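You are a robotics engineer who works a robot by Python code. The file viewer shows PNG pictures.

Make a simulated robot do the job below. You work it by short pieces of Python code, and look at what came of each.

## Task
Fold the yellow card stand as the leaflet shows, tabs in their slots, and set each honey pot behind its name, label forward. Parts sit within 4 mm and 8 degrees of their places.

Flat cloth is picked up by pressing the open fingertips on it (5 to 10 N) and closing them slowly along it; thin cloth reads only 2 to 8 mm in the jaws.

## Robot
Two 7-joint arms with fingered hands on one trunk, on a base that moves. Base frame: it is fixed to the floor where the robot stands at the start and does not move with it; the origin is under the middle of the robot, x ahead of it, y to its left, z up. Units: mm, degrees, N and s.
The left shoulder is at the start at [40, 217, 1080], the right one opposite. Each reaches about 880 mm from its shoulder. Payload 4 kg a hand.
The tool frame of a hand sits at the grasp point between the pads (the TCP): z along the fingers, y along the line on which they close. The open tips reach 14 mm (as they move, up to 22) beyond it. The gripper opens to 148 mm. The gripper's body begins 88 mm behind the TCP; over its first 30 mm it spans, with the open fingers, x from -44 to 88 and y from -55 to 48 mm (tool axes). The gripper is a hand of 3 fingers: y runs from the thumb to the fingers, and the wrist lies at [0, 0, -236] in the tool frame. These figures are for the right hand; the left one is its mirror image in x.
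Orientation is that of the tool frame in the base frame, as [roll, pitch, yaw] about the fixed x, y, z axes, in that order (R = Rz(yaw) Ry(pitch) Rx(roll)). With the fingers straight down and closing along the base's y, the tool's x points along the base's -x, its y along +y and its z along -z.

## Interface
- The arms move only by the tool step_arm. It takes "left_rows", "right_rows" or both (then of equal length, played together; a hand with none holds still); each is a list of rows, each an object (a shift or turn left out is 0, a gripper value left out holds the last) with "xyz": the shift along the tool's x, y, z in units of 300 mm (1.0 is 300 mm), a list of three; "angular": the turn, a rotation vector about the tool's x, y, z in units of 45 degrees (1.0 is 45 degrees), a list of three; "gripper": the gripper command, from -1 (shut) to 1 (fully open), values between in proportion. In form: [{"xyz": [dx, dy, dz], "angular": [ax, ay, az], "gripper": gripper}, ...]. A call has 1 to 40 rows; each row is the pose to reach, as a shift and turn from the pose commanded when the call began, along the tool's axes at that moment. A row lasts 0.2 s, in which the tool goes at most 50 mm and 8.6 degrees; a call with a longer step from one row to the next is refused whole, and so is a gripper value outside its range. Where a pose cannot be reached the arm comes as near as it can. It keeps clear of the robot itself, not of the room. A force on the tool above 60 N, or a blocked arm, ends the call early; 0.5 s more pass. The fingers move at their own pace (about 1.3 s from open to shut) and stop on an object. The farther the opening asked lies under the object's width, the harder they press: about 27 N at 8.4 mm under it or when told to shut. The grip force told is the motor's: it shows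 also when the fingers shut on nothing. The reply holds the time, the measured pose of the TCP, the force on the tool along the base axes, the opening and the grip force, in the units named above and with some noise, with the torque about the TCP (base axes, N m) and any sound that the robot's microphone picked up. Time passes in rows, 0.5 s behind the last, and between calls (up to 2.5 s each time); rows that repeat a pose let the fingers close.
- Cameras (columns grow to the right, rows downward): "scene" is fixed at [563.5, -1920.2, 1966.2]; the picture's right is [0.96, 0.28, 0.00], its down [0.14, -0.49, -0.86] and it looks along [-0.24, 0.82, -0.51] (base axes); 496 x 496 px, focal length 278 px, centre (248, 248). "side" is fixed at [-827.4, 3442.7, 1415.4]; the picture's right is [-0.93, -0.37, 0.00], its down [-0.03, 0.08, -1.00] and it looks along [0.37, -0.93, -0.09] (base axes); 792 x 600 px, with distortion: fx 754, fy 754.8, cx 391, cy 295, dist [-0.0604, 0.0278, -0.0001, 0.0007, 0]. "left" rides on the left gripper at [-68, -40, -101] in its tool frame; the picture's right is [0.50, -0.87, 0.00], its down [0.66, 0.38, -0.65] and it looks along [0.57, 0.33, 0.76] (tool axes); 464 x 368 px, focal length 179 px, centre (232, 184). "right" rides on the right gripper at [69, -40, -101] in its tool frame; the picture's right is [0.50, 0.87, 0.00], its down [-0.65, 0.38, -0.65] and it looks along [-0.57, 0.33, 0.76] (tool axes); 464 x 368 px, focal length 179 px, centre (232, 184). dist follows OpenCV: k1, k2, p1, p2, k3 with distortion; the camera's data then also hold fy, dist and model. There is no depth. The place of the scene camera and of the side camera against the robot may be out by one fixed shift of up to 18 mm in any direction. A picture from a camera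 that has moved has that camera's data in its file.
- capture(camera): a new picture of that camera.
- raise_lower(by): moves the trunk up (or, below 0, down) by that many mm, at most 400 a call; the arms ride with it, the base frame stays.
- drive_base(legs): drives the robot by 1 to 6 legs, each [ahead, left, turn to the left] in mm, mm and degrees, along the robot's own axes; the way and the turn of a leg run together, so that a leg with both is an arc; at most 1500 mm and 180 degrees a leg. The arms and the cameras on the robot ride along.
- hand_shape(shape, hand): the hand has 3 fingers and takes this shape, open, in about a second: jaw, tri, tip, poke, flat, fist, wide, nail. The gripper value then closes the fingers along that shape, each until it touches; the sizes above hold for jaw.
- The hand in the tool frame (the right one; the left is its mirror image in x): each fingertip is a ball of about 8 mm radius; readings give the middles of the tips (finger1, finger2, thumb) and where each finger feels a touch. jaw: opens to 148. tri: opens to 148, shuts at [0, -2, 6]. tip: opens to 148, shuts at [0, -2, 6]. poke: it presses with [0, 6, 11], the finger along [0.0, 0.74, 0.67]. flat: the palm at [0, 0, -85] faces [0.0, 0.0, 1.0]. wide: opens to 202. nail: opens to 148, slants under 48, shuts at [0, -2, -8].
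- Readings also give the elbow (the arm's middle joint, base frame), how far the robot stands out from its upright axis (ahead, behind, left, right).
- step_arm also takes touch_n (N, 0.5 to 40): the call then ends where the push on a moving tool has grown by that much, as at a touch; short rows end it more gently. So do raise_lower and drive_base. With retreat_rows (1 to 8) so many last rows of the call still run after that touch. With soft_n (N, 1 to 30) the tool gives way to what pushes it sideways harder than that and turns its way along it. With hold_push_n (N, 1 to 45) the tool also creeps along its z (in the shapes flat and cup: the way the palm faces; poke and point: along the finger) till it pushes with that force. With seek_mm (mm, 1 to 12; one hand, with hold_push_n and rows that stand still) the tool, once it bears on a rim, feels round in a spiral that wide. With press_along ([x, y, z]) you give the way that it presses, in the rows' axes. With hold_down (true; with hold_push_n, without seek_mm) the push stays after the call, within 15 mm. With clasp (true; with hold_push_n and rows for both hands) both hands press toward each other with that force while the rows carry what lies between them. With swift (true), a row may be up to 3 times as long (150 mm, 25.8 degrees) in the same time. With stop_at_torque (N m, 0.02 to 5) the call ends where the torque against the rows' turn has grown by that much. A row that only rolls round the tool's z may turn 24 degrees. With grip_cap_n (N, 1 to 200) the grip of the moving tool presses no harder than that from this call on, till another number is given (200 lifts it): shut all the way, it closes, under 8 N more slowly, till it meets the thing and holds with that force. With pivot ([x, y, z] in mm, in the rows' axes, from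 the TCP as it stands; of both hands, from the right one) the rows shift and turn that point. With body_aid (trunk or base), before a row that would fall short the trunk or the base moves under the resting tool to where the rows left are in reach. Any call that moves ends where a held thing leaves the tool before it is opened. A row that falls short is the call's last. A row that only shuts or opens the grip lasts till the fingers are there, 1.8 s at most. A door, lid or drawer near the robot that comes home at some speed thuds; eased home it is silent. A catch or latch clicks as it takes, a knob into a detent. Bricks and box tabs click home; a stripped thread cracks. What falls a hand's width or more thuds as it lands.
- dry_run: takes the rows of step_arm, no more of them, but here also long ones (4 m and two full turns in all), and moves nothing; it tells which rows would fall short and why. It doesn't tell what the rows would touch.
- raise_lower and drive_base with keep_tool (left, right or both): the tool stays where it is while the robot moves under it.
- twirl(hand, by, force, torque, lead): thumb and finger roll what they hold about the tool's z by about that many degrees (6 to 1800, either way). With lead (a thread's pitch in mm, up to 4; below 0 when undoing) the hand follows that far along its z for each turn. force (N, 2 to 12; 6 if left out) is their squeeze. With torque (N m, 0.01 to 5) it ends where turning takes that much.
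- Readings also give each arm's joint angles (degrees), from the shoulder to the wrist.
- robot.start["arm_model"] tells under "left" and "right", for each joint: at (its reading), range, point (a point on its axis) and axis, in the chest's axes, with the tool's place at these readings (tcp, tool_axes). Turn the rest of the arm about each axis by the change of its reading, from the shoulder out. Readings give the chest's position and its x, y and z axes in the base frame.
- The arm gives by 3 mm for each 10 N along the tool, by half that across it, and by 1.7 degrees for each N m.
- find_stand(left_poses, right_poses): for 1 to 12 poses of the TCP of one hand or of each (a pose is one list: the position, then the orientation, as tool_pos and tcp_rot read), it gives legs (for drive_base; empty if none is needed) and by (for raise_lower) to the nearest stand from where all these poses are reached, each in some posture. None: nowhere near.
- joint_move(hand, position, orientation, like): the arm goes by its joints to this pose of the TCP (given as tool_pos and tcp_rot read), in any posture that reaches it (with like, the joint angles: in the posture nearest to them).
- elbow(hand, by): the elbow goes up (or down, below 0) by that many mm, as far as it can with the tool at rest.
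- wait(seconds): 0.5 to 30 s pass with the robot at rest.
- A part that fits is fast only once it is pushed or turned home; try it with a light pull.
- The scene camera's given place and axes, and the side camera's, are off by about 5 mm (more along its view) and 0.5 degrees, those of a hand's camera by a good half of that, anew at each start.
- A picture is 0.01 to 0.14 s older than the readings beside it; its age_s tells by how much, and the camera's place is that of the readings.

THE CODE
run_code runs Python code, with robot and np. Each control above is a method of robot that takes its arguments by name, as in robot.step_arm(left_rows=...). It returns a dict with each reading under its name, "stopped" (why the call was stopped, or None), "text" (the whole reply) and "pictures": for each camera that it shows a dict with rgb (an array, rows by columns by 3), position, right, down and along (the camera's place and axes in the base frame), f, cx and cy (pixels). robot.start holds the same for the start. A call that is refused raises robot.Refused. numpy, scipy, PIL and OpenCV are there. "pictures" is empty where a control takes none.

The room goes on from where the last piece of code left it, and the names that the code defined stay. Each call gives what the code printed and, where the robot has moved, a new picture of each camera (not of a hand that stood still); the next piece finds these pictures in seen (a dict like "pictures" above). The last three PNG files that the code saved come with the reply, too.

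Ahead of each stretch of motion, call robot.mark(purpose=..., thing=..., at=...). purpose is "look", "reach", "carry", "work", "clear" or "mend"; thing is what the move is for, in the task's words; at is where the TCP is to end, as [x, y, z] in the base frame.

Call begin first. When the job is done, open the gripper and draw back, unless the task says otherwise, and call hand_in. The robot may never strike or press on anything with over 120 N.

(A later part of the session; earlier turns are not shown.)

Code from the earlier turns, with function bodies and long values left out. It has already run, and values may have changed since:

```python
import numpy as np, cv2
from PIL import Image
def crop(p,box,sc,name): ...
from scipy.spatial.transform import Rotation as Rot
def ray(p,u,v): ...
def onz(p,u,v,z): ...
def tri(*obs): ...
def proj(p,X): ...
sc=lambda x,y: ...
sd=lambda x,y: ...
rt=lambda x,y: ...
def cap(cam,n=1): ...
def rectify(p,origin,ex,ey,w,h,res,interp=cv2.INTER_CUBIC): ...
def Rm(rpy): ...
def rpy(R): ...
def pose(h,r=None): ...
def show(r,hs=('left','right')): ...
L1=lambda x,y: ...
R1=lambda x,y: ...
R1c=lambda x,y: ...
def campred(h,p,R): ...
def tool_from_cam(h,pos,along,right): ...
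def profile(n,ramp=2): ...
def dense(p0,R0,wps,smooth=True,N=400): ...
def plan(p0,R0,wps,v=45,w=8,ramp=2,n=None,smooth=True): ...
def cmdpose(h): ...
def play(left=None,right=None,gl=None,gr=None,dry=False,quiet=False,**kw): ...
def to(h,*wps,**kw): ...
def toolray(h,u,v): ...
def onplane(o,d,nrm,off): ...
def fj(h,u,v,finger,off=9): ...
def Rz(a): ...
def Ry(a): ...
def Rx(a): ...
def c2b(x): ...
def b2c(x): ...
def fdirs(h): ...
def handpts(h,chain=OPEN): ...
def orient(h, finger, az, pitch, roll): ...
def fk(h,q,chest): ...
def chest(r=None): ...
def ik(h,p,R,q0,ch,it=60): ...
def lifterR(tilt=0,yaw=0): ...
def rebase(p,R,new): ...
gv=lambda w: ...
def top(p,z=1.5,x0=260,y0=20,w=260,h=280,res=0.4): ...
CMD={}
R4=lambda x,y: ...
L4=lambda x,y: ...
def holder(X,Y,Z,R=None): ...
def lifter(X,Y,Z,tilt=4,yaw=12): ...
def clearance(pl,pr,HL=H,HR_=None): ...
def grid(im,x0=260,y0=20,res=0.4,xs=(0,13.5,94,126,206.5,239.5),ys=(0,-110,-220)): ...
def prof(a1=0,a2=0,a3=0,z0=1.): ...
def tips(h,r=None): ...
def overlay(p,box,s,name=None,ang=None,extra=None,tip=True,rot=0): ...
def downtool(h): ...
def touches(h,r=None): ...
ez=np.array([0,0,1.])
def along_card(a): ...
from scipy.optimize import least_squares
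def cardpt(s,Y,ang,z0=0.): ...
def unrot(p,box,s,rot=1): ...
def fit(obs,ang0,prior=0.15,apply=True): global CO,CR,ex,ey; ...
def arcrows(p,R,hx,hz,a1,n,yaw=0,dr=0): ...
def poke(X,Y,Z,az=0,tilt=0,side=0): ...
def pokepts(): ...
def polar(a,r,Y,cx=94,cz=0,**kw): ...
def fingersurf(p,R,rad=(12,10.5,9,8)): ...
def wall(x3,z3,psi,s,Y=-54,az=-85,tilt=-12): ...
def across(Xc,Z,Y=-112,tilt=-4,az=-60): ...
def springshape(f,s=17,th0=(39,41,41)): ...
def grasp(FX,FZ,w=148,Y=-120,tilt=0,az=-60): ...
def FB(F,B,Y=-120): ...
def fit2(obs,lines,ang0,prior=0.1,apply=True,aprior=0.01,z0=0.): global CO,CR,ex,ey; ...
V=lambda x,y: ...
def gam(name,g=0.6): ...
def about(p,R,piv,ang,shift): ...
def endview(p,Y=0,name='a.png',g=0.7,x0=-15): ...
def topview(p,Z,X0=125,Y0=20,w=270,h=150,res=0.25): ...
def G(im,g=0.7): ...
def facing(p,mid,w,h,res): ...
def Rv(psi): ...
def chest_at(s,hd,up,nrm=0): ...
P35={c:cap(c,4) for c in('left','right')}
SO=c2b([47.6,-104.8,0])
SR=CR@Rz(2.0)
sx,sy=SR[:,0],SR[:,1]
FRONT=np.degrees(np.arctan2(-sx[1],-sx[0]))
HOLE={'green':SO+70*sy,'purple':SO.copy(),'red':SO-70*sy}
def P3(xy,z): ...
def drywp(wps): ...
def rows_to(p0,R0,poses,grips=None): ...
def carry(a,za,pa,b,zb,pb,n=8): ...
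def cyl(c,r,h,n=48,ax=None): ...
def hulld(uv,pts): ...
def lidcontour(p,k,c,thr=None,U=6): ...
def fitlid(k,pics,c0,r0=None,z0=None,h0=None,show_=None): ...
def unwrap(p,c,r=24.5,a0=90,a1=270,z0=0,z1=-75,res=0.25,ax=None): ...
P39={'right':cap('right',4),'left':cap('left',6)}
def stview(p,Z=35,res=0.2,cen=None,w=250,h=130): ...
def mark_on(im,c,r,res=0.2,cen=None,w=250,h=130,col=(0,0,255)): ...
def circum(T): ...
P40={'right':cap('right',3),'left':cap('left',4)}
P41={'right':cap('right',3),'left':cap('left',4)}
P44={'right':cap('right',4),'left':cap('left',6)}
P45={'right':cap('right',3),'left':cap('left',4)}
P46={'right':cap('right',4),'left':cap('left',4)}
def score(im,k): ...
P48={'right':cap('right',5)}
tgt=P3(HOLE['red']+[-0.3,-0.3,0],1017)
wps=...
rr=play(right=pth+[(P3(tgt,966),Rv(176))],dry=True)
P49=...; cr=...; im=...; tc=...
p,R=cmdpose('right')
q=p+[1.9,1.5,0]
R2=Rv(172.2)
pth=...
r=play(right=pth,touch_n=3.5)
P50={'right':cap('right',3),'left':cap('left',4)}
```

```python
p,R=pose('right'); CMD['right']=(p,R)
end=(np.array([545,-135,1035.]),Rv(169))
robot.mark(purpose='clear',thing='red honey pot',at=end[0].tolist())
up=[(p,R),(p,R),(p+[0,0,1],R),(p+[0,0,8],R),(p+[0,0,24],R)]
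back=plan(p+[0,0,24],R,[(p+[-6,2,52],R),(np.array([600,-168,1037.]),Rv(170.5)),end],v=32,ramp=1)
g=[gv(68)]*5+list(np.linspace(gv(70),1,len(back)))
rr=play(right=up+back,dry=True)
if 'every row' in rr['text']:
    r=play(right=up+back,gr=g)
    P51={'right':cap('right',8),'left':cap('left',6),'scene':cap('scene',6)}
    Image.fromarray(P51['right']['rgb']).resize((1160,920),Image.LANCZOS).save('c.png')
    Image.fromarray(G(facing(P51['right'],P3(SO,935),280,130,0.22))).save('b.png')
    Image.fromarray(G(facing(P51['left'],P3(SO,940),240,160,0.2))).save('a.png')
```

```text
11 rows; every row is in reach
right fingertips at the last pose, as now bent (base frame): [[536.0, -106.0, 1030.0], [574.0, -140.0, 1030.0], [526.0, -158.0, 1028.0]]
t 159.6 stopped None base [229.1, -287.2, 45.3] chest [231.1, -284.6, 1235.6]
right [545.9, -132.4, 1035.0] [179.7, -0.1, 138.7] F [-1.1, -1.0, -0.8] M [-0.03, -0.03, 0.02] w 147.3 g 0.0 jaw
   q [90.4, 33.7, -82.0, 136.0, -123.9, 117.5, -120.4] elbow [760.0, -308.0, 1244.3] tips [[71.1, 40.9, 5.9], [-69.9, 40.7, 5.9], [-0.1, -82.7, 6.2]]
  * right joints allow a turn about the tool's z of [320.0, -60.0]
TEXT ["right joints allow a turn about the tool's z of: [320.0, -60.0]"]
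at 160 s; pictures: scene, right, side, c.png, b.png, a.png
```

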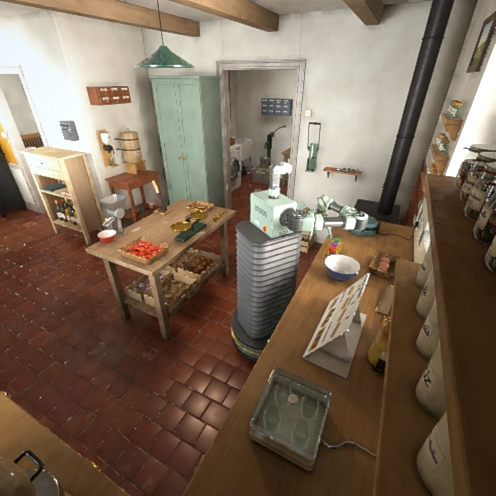

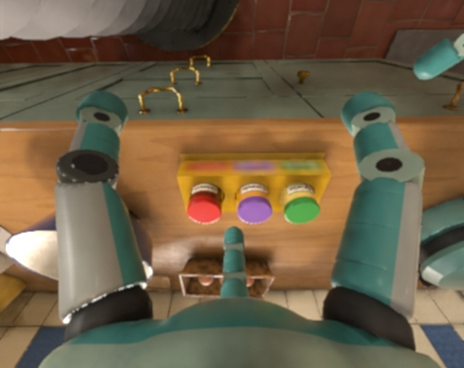

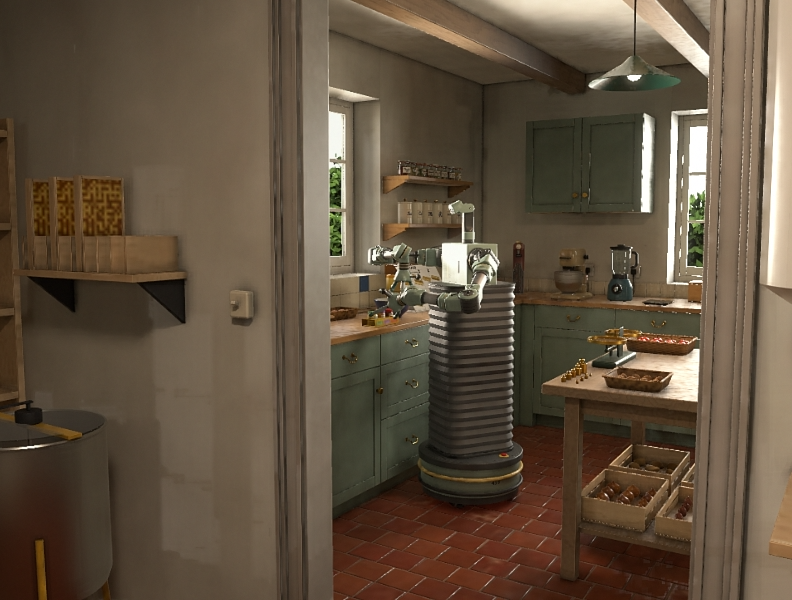

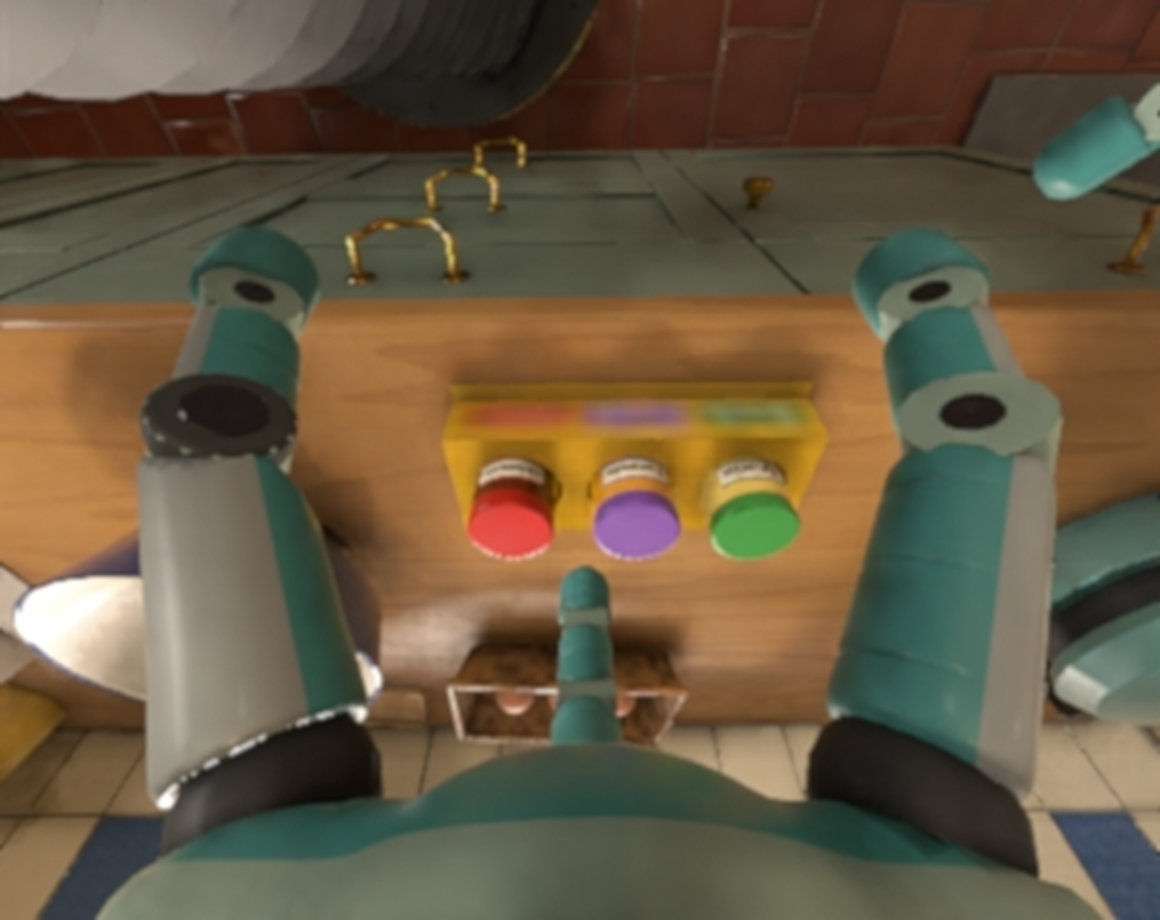

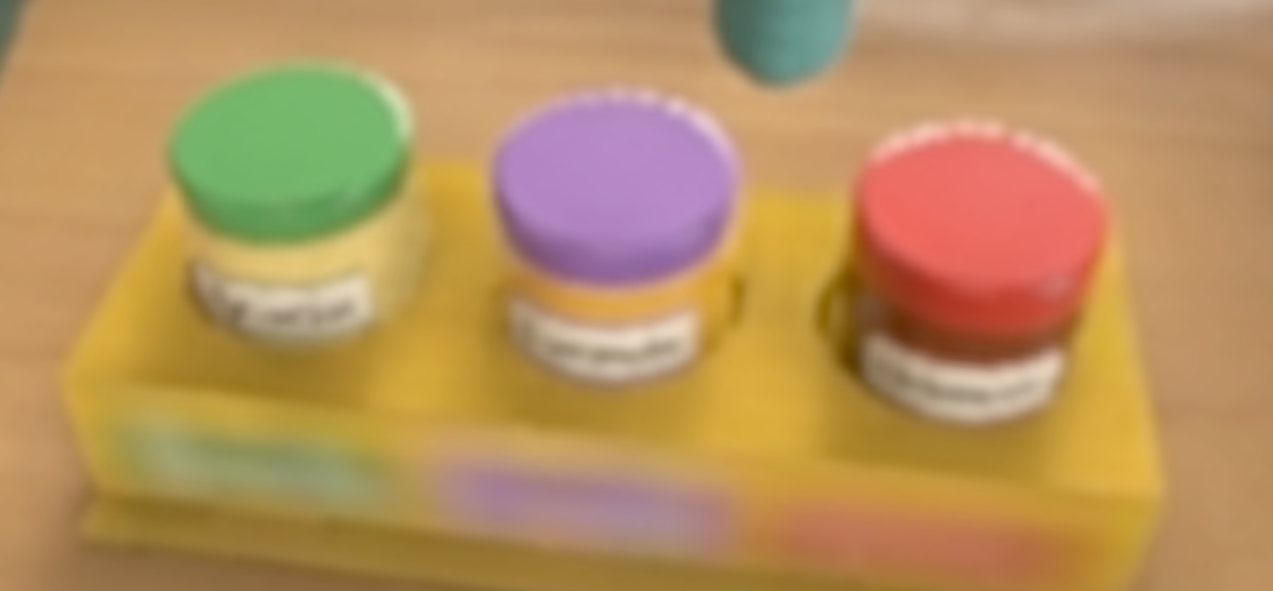

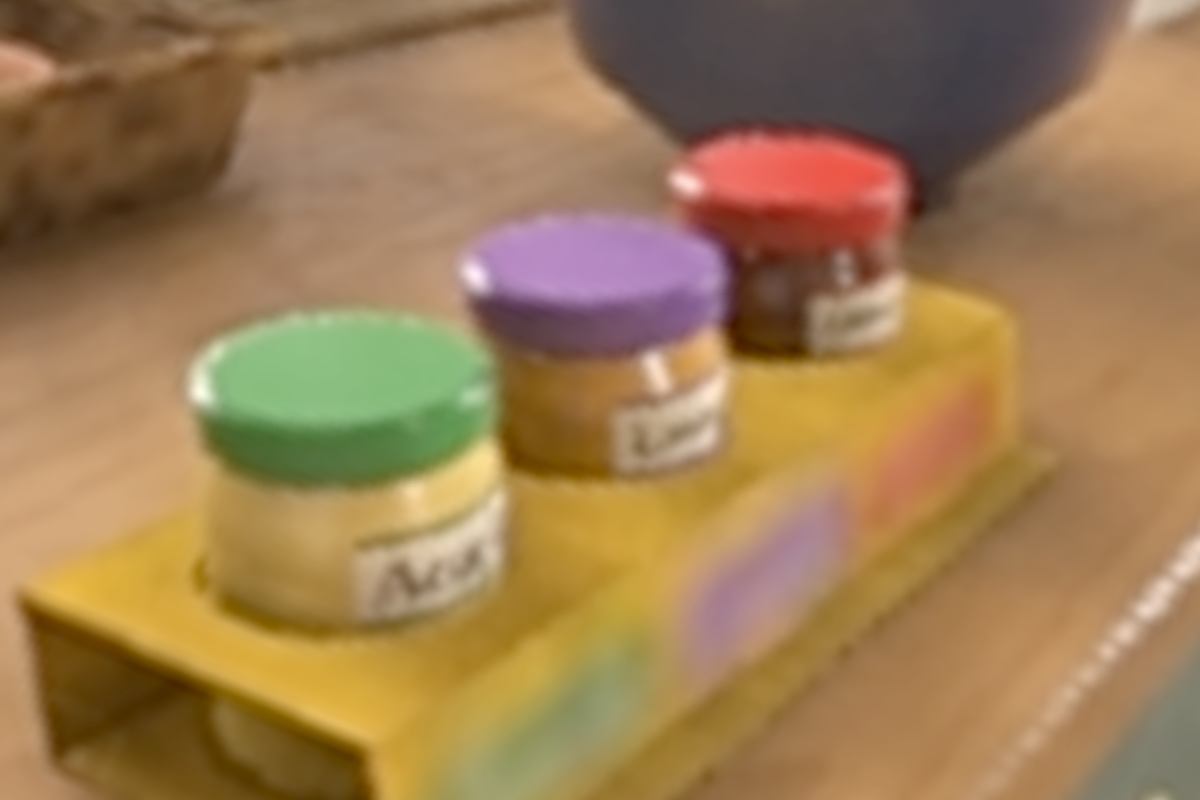

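```python
ims=[];C={}
for k in('green','purple','red'):
    c,_,_,_=fitlid(k,[P51['right']],P3(HOLE[k],971),z0=971,h0=10); C[k]=c
    cl,_,_,_=fitlid(k,[P51['right'],P51['left']],P3(HOLE[k],971),h0=10)
    print('   off hole (fore-aft, sideways)',((c-HOLE[k])@SR)[:2].round(1),((cl-HOLE[k])@SR)[:2].round(1))
    ims.append(unwrap(P51['right'],c,r=25,a0=80,a1=260,z1=-50,res=0.16))
Image.fromarray(np.vstack(ims)).save('b.png')
im=stview(P51['right']).copy()
for k in HOLE: mark_on(im,HOLE[k],26.7)
Image.fromarray(im).save('a.png')
# end profile at the left end
o=SO+sy*110
e=G(rectify(P51['left'],P3(o,901+50)-sx*70,sx,-ez,130,62,0.1),0.6).copy()
for x in range(0,131,10): e[::12,min(x*10,1299)]=(255,0,0)
for z in range(0,61,10): e[z*10,::12]=(255,0,0)
Image.fromarray(e).save('c.png'); print('front',FRONT)
```

```text
green [686.8 -55.8 971. ] r 22.8 h 10 med px 0.09
green [684.3 -56.4 972.6] r 22.5 h 10 med px 0.18
   off hole (fore-aft, sideways) [1.8 3.3] [-0.4  2.2]
purple [ 672. -123.  971.] r 23.3 h 10 med px 0.15
purple [ 668.6 -122.8  973.6] r 22.9 h 10 med px 0.27
   off hole (fore-aft, sideways) [0.  4.5] [-3.2  4. ]
red [ 656.2 -193.5  971. ] r 23.0 h 10 med px 0.27
red [ 653.  -192.1  973.9] r 22.7 h 10 med px 0.43
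   off hole (fore-aft, sideways) [-2.1  2.3] [-5.5  3.1]
front 169.07999266775073
at 160 s; pictures: b.png, a.png, c.png
```

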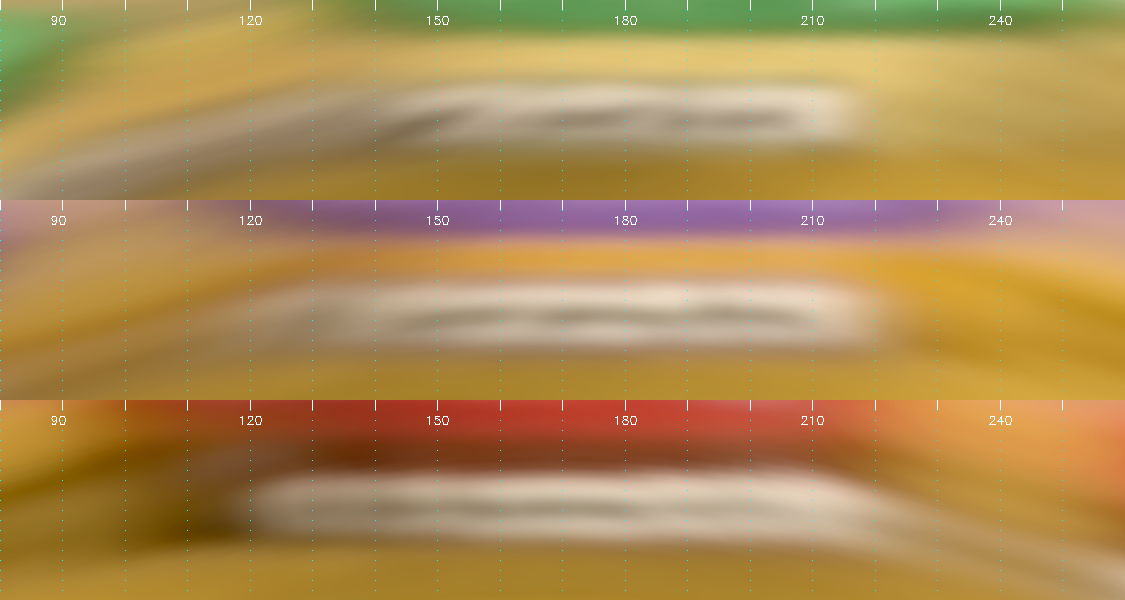

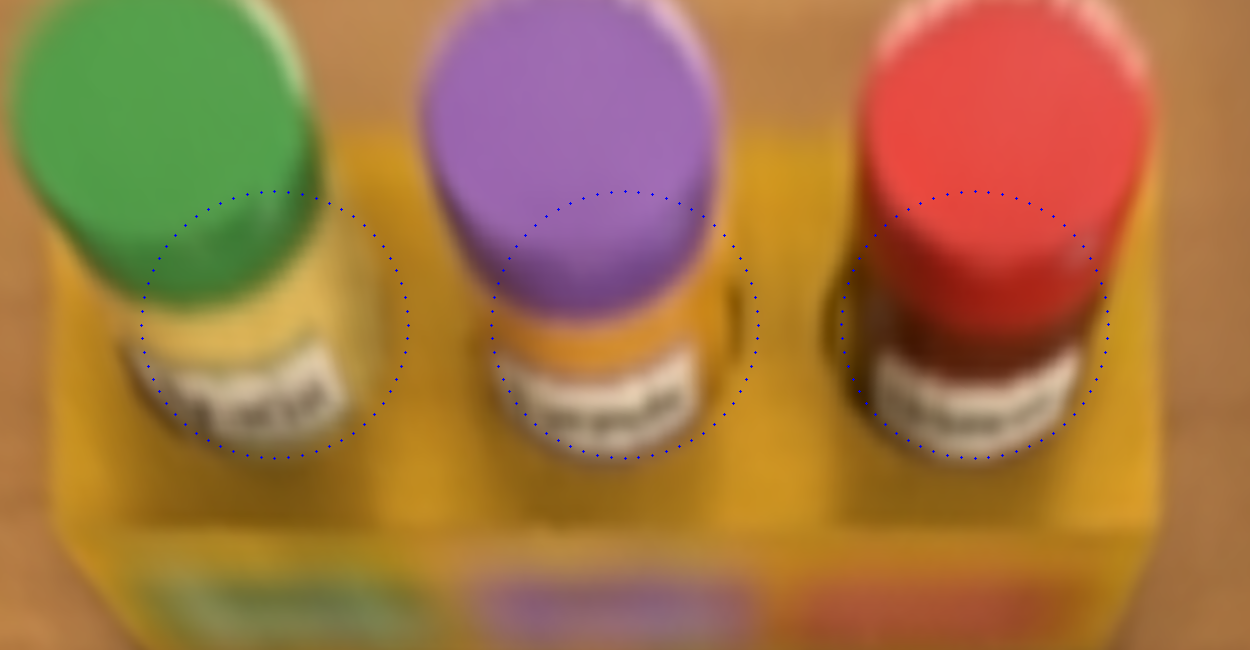

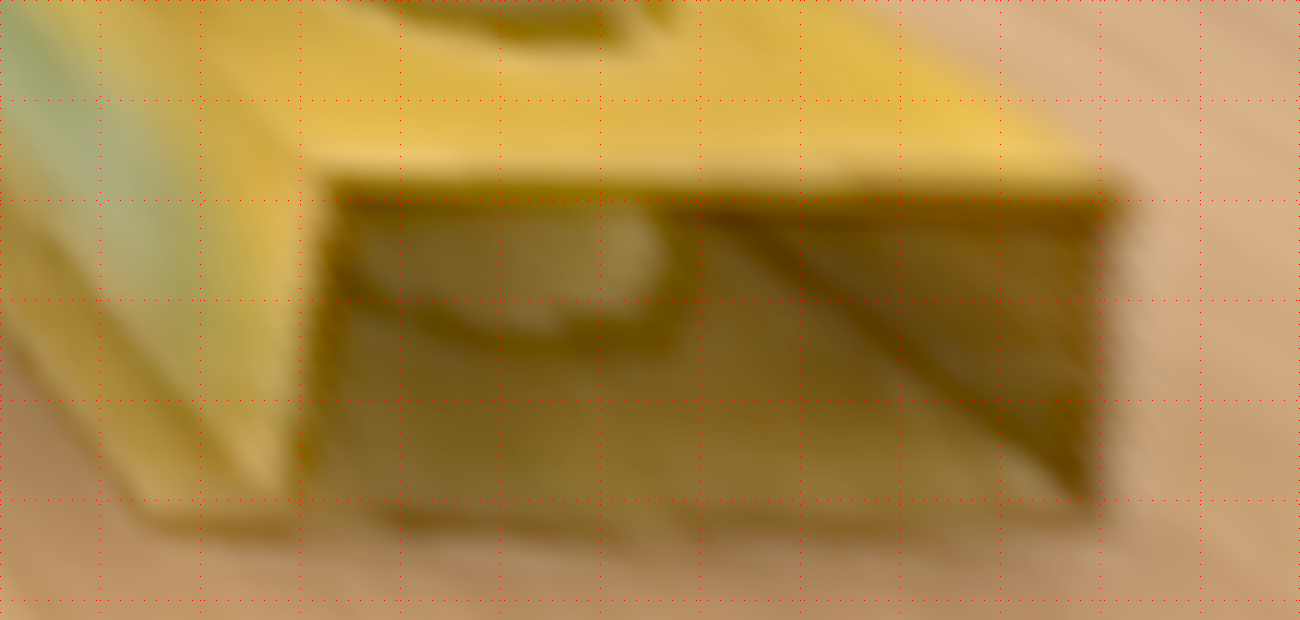

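```python
import matplotlib
```

```text
Traceback (most recent call last):
  File "code96", line 2, in <module>
    import matplotlib
ModuleNotFoundError: No module named 'matplotlib'
at 160 s; pictures: none, as the robot has not moved
```

```python
def strip(p,Z,Yc,w=60,x0=-20,x1=-75,res=0.1):
    im=rectify(p,P3(SO,901+Z)+sx*x0+sy*(Yc+w/2),-sy,-sx,w,x0-x1,res)
    im=G(im,0.8).copy()
    for x in range(x0,x1,-5):
        im[int((x0-x)/res),::14]=(255,0,0); cv2.putText(im,str(x),(2,int((x0-x)/res)+12),0,0.45,(255,255,255),1)
    return im
rows_=[]
for Z in(0,34.5):
    rows_.append(np.hstack([strip(p,Z,Yc,w=30) for p,Yc in((P50['right'],-95),(P49['right'],-95),(P45['right'],95),(P44['right'],95))]))
Image.fromarray(np.vstack(rows_)).save('a.png')
for p in(P50['right'],P49['right'],P45['right'],P44['right']): print(((p['position']-SO)@SR).round(1))
```

```text
[-78.7 -73.2 170.2]
[-80.3 -75.2 216. ]
[-78.2  78.8 172. ]
[-78.   84.5 219.9]
at 160 s; pictures: a.png
```

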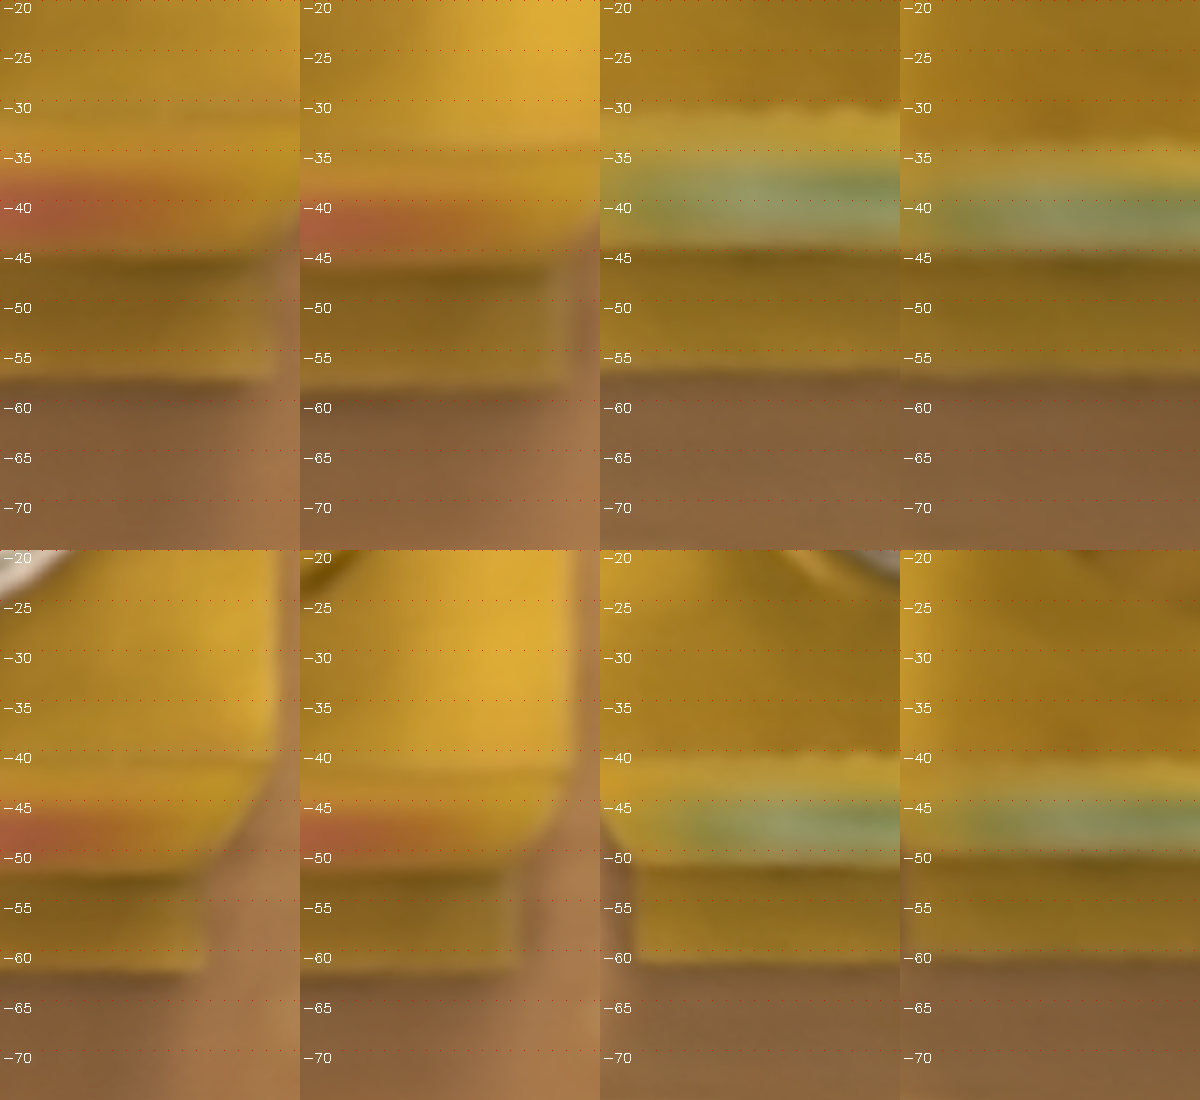

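```python
from scipy.ndimage import map_coordinates
def yel(im):
    f=im.astype(float)+4; return (f[...,1]-f[...,2])/(f[...,0]+f[...,1]+f[...,2])
def S2B(Q): return np.asarray(Q,float)@SR.T+SO
# edges in the stand frame: params xb (base front), xt (top back), L (half length), zt
def edges(g):
    xb,xt,L,zt,y0,yw=g
    E={'bf':([xb,-L+4,0],[xb,L-4,0]),'tb':([xt,-L+3,zt],[xt,L-3,zt]),'tl':([xt-78,L,zt],[xt-3,L,zt]),'tr':([xt-78,-L,zt],[xt-3,-L,zt]),
       'll':([xb+2,L,0],[xb+9,L,0]),'lr':([xb+2,-L,0],[xb+9,-L,0])}
    Rr=Rz(yw); return {k:(S2B(Rr@np.array(a)+[0,y0,0]),S2B(Rr@np.array(b)+[0,y0,0])) for k,(a,b) in E.items()}
g0=np.array([-57,40.5,110,34.5,1.5,0])
PICS={'39':P39['right'],'40':P40['right'],'41':P41['right'],'44':P44['right'],'45':P45['right'],'46':P46['right'],'49':P49['right'],'50':P50['right'],'51':P51['right'],'35':P35['right'],'L':P51['left']}
def detect(p,g):
    Yc=cv2.GaussianBlur(yel(p['rgb']),(0,0),0.5); out=[]; cen=proj(p,S2B([-5,0,20]))[0]
    rgb=p['rgb'].astype(float)
    for k,(A,B) in edges(g).items():
        n=max(3,int(np.linalg.norm(B-A)/5)); uv=proj(p,np.linspace(A,B,n)); t=uv[-1]-uv[0]; t/=np.linalg.norm(t); nn=np.array([-t[1],t[0]])
        if nn@(uv.mean(0)-cen)<0: nn=-nn
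        s=np.arange(-8,8.01,0.1)
        for u in uv:
            if not(9<u[0]<455 and 9<u[1]<359): continue
            Q=u+s[:,None]*nn; v=map_coordinates(Yc,[Q[:,1]-0.5,Q[:,0]-0.5],order=1)
            cr_=[map_coordinates(rgb[...,c],[Q[[0,-1],1]-0.5,Q[[0,-1],0]-0.5],order=1) for c in range(3)]
            i,o=np.array(cr_).T
            if not(i[0]>i[1]*1.12 and i[0]<i[1]*1.6 and o[0]>o[1]*1.15 and o[1]>o[2]*1.2): continue
            vi,vo=np.median(v[:25]),np.median(v[-25:])
            if vi<0.24 or vo>0.2 or vo<0.07: continue
            # edge on a linear channel
            lin=map_coordinates(rgb[...,2],[Q[:,1]-0.5,Q[:,0]-0.5],order=3); d=np.gradient(lin); j=np.argmax(d[15:-15])+15
            w=np.clip(d[j-12:j+13]-d[j]*0.3,0,None); sj=(w*s[j-12:j+13]).sum()/w.sum()
            out.append((k,u+sj*nn))
    return out
DET={k:detect(p,g0) for k,p in PICS.items()}
ims=[]
for k,p in PICS.items():
    im=np.array(Image.fromarray(p['rgb']).crop((0,0,464,250)).resize((696,375),Image.BICUBIC))
    for e,u in DET[k]: cv2.circle(im,(int(u[0]*1.5),int(u[1]*1.5)),1,(0,0,255),-1)
    ims.append(im)
print({k:len(v) for k,v in DET.items()})
Image.fromarray(np.vstack([np.hstack(ims[0:2]),np.hstack(ims[2:4]),np.hstack(ims[4:6])])).save('a.png')
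Image.fromarray(np.vstack([np.hstack(ims[6:8]),np.hstack(ims[8:10]),np.hstack([ims[10],ims[10]*0])])).save('b.png')
```

```text
{'39': 67, '40': 59, '41': 71, '44': 66, '45': 74, '46': 72, '49': 60, '50': 57, '51': 40, '35': 61, 'L': 14}
at 160 s; pictures: a.png, b.png
```

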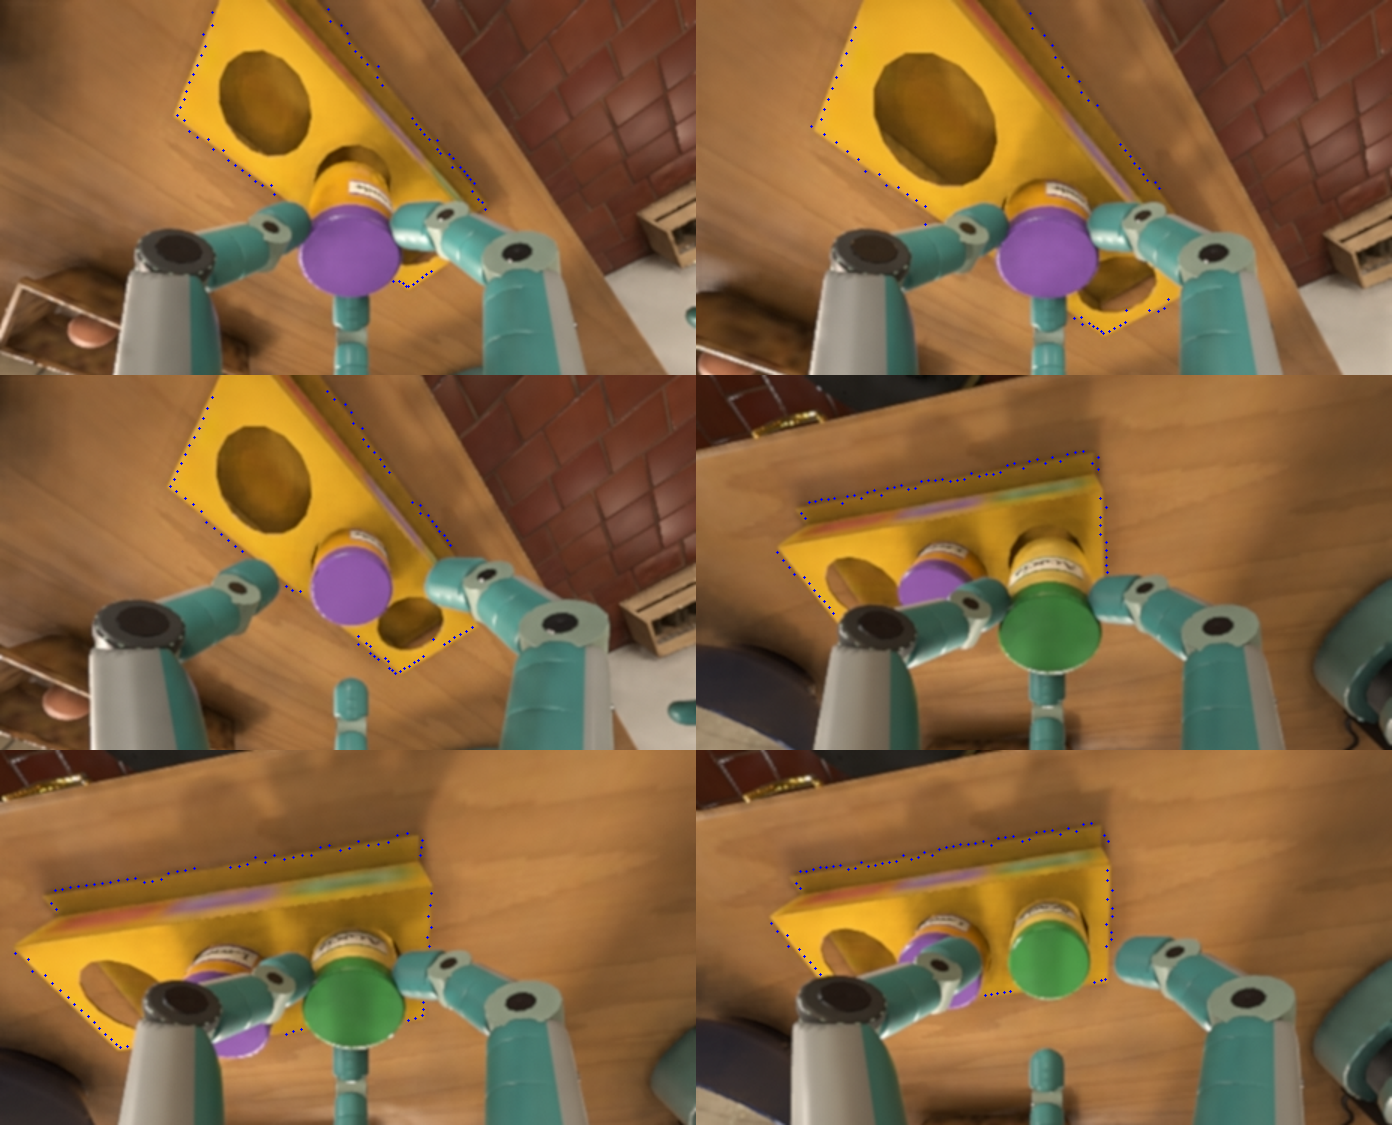

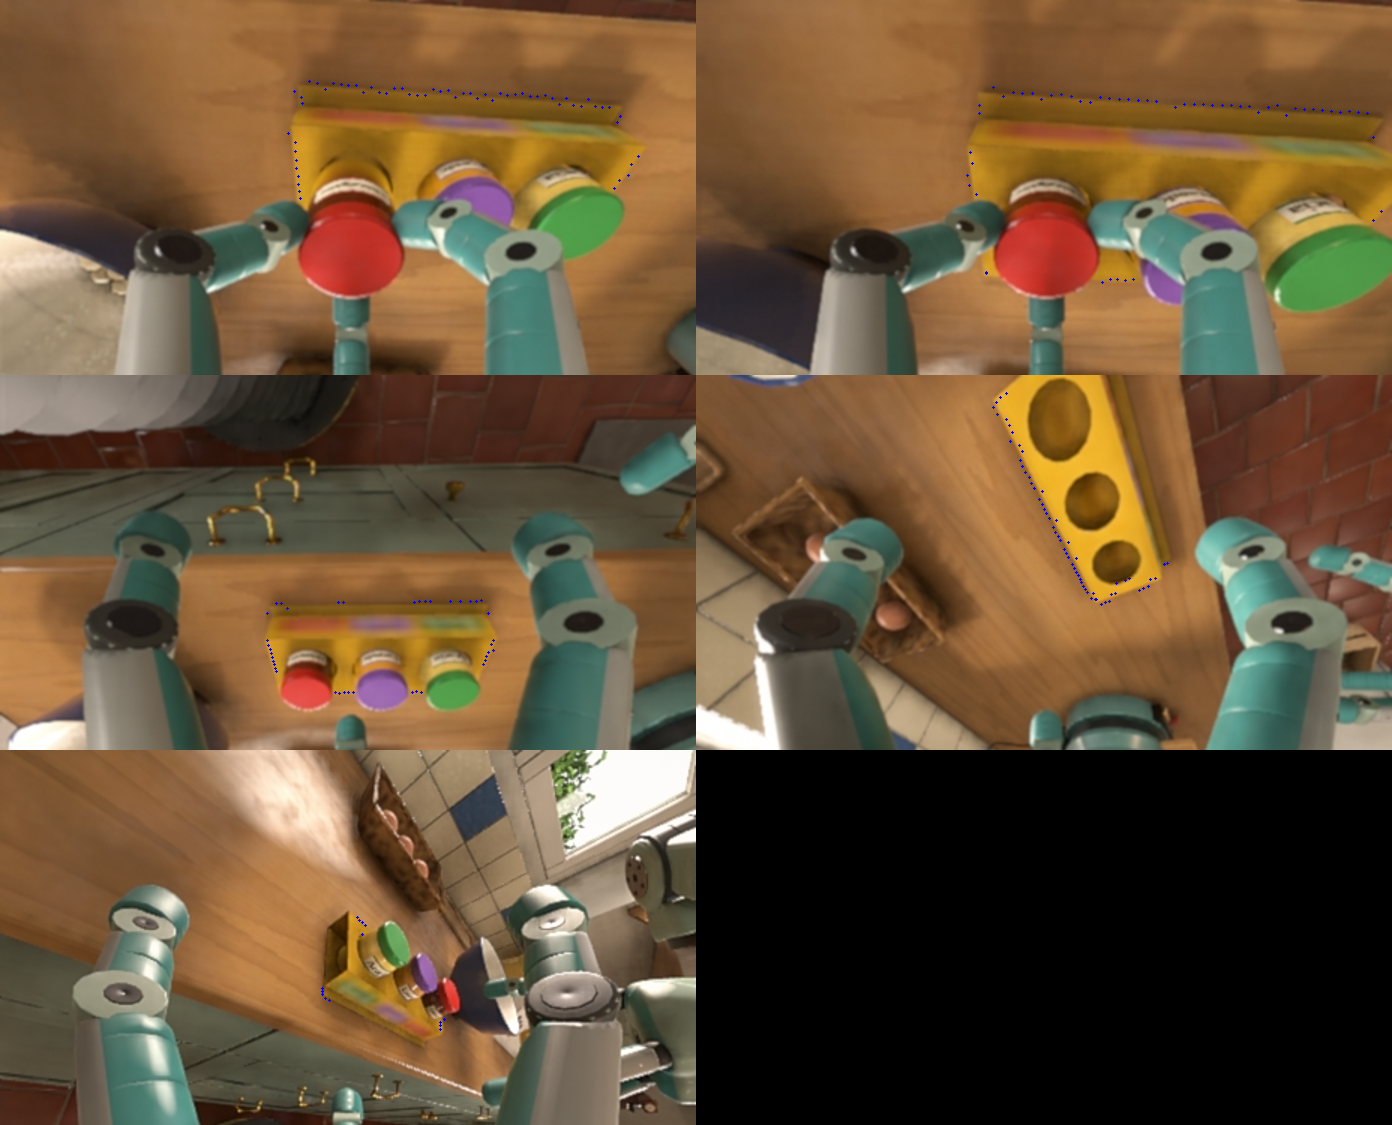

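```python
use={'purple':['40','41','44','46','49','50','51','L'],'green':['45','46','49','50','51','L'],'red':['50','51','L']}
CON={}
for k,ls in use.items():
    for n in ls:
        p=PICS[n]; c0=P3(HOLE[k]+sy*(2.5 if n not in('40','41','L') else 0),971.5)
        try: cn,sub,_=lidcontour(p,k,c0)
        except Exception as e: print(k,n,e); continue
        rgb=p['rgb'].astype(float); cen=proj(p,c0-[0,0,5])[0]; keep=[]
        for u in cn:
            d=(u-cen)/np.linalg.norm(u-cen); q=u+3*d
            if not(1<q[0]<462 and 1<q[1]<366): continue
            o=rgb[int(q[1]),int(q[0])]
            if o[0]>o[1]*1.05 and o[0]>o[2]*1.2: keep.append(u)
        keep=np.array(keep); dd=hulld(proj(p,cyl(c0,24.3,10)),keep); keep=keep[np.abs(dd)<5]
        CON[k,n]=keep
print({k:len(v) for k,v in CON.items()})
names=list(PICS); keys=list(CON)
def adj(p,m,e):
    A=np.stack([p['right'],p['down'],p['along']],1); A2=Rot.from_rotvec(np.radians(e[3:])).as_matrix()@A@Rot.from_rotvec(np.radians(m[3:])).as_matrix()
    return dict(position=p['position']+A@m[:3]+e[:3],right=A2[:,0],down=A2[:,1],along=A2[:,2],f=p['f'],cx=p['cx'],cy=p['cy'])
# left picture: add the end's corners (stand frame, from the end view)
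Lp=P51['left']; o_=SO+sy*110
def evpx(u,v): return proj(Lp,P3(o_,951)-sx*70+sx*u/10-ez*v/10)[0]
Lc={'bf':evpx(145,520),'tb':evpx(1130,178),'bb':evpx(1108,515),'tf':evpx(312,172)}
def unpack(x):
    return x[:6],x[6:12].reshape(3,2),x[12:15],x[15:21],x[21:21+6*len(names)].reshape(-1,6),x[21+6*len(names):-2],x[-2:]
def resid(x,split=False):
    g,pc,(zl,rl,hl),m,es,bias,(xbb,xtf)=unpack(x); E=edges(g); out=[]; cams={}
    for n,e in zip(names,es):
        cams[n]=q=adj(PICS[n],m*(n!='L'),e)
        if n=='L':
            xb,xt,L,zt,y0,yw=g; Rr=Rz(yw)
            for kk,X in(('bf',[xb,L,-0.5]),('tb',[xt,L,zt-0.5]),('bb',[xbb,L,-0.5]),('tf',[xtf,L,zt-0.5])): out.append((proj(q,S2B(Rr@np.array(X)+[0,y0,0]))[0]-Lc[kk])*2)
            continue
        for kk in E:
            U=np.array([u for a,u in DET[n] if a==kk])
            if len(U):
                uv=proj(q,np.array(E[kk])); t=uv[1]-uv[0]; t/=np.linalg.norm(t); out.append(((U-uv[0])@[-t[1],t[0]])*0.7)
    for (k,n),b in zip(keys,bias):
        i=['green','purple','red'].index(k); c=S2B([*pc[i],zl]); out.append((hulld(proj(cams[n],cyl(c,rl,hl,32)),CON[k,n])-b)*0.6)
    pri=[m/np.r_[[2.5]*3,[.4]*3]*0.4,bias/0.4*0.4,[(rl-24.3)/0.3*.4,(hl-10)/1*.4]]
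    for n,e in zip(names,es): pri.append(e/(np.r_[[.7]*3,[.12]*3] if n!='L' else np.r_[[2.5]*3,[.5]*3])*0.4)
    return np.concatenate(out+pri)
x0=np.r_[g0,0,70,0,0,0,-70,70.5,24.3,10,np.zeros(6),np.zeros(6*len(names)),np.zeros(len(keys)),38,-41]
o=least_squares(resid,x0,loss='soft_l1',f_scale=0.5,max_nfev=25)
g,pc,lid,m,es,bias,(xbb,xtf)=unpack(o.x)
np.set_printoptions(precision=2,suppress=True)
print('g',g,'\nlid',lid,'mount',m,'bias',bias,'rms',np.sqrt((o.fun**2).mean()))
loc=(np.c_[pc,np.zeros(3)]-[0,g[4],0])@Rz(g[5]); print('pots from base front edge',loc[:,0]-g[0],'along',loc[:,1])
print('top back edge from base front',g[1]-g[0],'base length (end view)',xbb-g[0],'top front',xtf-g[0],'top width',g[1]-xtf)
print(es)
```

```text
{('purple', '40'): 65, ('purple', '41'): 92, ('purple', '44'): 60, ('purple', '46'): 59, ('purple', '49'): 59, ('purple', '50'): 57, ('purple', '51'): 106, ('purple', 'L'): 95, ('green', '45'): 61, ('green', '46'): 88, ('green', '49'): 75, ('green', '50'): 72, ('green', '51'): 104, ('green', 'L'): 105, ('red', '50'): 74, ('red', '51'): 105, ('red', 'L'): 36}
g [-56.21  41.15 110.2   33.91   3.54  -0.15] 
lid [70.73 23.65  9.96] mount [ 0.43 -1.74  1.18 -0.81 -0.21  0.02] bias [ 0.51  0.3  -0.35 -0.23 -0.11  0.92 -0.25 -0.18  0.28 -0.13 -0.19  0.19
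 -0.5  -0.34 -0.56 -0.47  0.39] rms 0.7948564796068452
pots from base front edge [57.96 55.87 54.72] along [ 67.91  -0.21 -72.01]
top back edge from base front 97.36452189844313 base length (end view) 96.5589157574592 top front 17.221895410332117 top width 80.142626488111
[[-0.6   0.66 -0.96  0.34 -0.01 -0.17]
 [ 1.53 -0.03  0.34 -0.02 -0.    0.32]
 [ 0.67  0.25  0.33  0.16 -0.   -0.25]
 [-0.18 -0.34 -0.37 -0.2   0.05 -0.02]
 [-0.03  0.04  1.14  0.21  0.13  0.22]
 [-0.45  0.87 -0.12 -0.07 -0.06  0.  ]
 [ 0.65 -1.04  0.91 -0.1  -0.07  0.06]
 [ 0.1   0.05 -0.94 -0.03 -0.21 -0.34]
 [-0.1   0.13 -0.87 -0.02  0.12 -0.08]
 [-1.72 -0.89  0.18 -0.22  0.18  0.19]
 [ 0.9   0.3   3.9   0.67  0.21  0.18]]
at 160 s; pictures: none, as the robot has not moved
```

```python
p,R=pose('right'); CMD['right']=(p,R)
gx=np.array([684.6,-59.8,970.5])
robot.mark(purpose='reach',thing='green honey pot',at=gx.round().tolist())
pth=to('right',(np.array([620,-92,1030.]),Rv(165)),(P3(gx,1000),Rv(162)),v=30,ramp=2)
n=len(pth); print(n)
r=play(right=pth,gr=gv(70))
P52={'right':cap('right',4)}
def locate(p,k=None,c0=None):
    # stand offset seen in this picture (calibrated mount), and a lid's place against the base
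    D=detect(p,g); E=edges(g)
    def rs(e):
        q=adj(p,m,e); out=[]
        for kk in E:
            U=np.array([u for a,u in D if a==kk])
            if len(U) and kk!='tb':
                uv=proj(q,np.array(E[kk])); t=uv[1]-uv[0]; t/=np.linalg.norm(t); out.append(((U-uv[0])@[-t[1],t[0]])*0.7)
        return np.concatenate(out+[e/np.r_[2,2,.7,.12,.12,.3]*0.4])
    e=least_squares(rs,np.zeros(6),loss='soft_l1',f_scale=0.5).x; q=adj(p,m,e); q['rgb']=p['rgb']
    U=np.array([onz(q,*u,901+g[3]) for a,u in D if a=='tb']); 
    tb=np.median((((U-SO)@SR-[0,g[4],0])@Rz(g[5]))[:,0])-g[0] if len(U) else None
    print('camera correction',e,'top back edge',tb)
    res={}
    for k in(k or []):
        c,_,_,_=fitlid(k,[q],P3(HOLE[k]+sy*3,971.7),z0=971.7,h0=10); l=((c-SO)@SR-[0,g[4],0])@Rz(g[5]); res[k]=c
        print('  ',k,'from base front',(l[0]-g[0]).round(1),'along',l[1].round(1))
    return q,e,res
q,e,res=locate(P52['right'],['green'])
print('green in arm frame',res['green']-e[:3])
Image.fromarray(P52['right']['rgb']).resize((1160,920),Image.LANCZOS).save('c.png')
```

```text
8
t 161.8 stopped None base [229.1, -287.2, 45.3] chest [233.2, -284.0, 1234.4]
right [685.3, -60.9, 998.2] [-179.8, 0.3, 132.3] F [0.0, 0.8, -0.3] M [-0.02, 0.0, 0.04] w 69.1 g 0.1 jaw
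   q [89.6, 37.1, -89.2, 105.8, -126.3, 110.6, -144.1] elbow [766.8, -332.0, 1234.2] tips [[36.2, 21.9, 5.8], [-37.2, 21.3, 5.7], [0.2, -42.5, 6.4]]
  * right joints allow a turn about the tool's z of [340.0, -30.0]
TEXT ["right joints allow a turn about the tool's z of: [340.0, -30.0]"]
camera correction [-0.06  0.86  0.14 -0.04 -0.02 -0.28] top back edge 96.47561797464164
green [686.4 -57.6 971.7] r 23.4 h 10 med px 0.3
   green from base front 57.8 along 67.9
green in arm frame [686.42 -58.44 971.56]
at 162 s; pictures: scene, right, side, c.png
```

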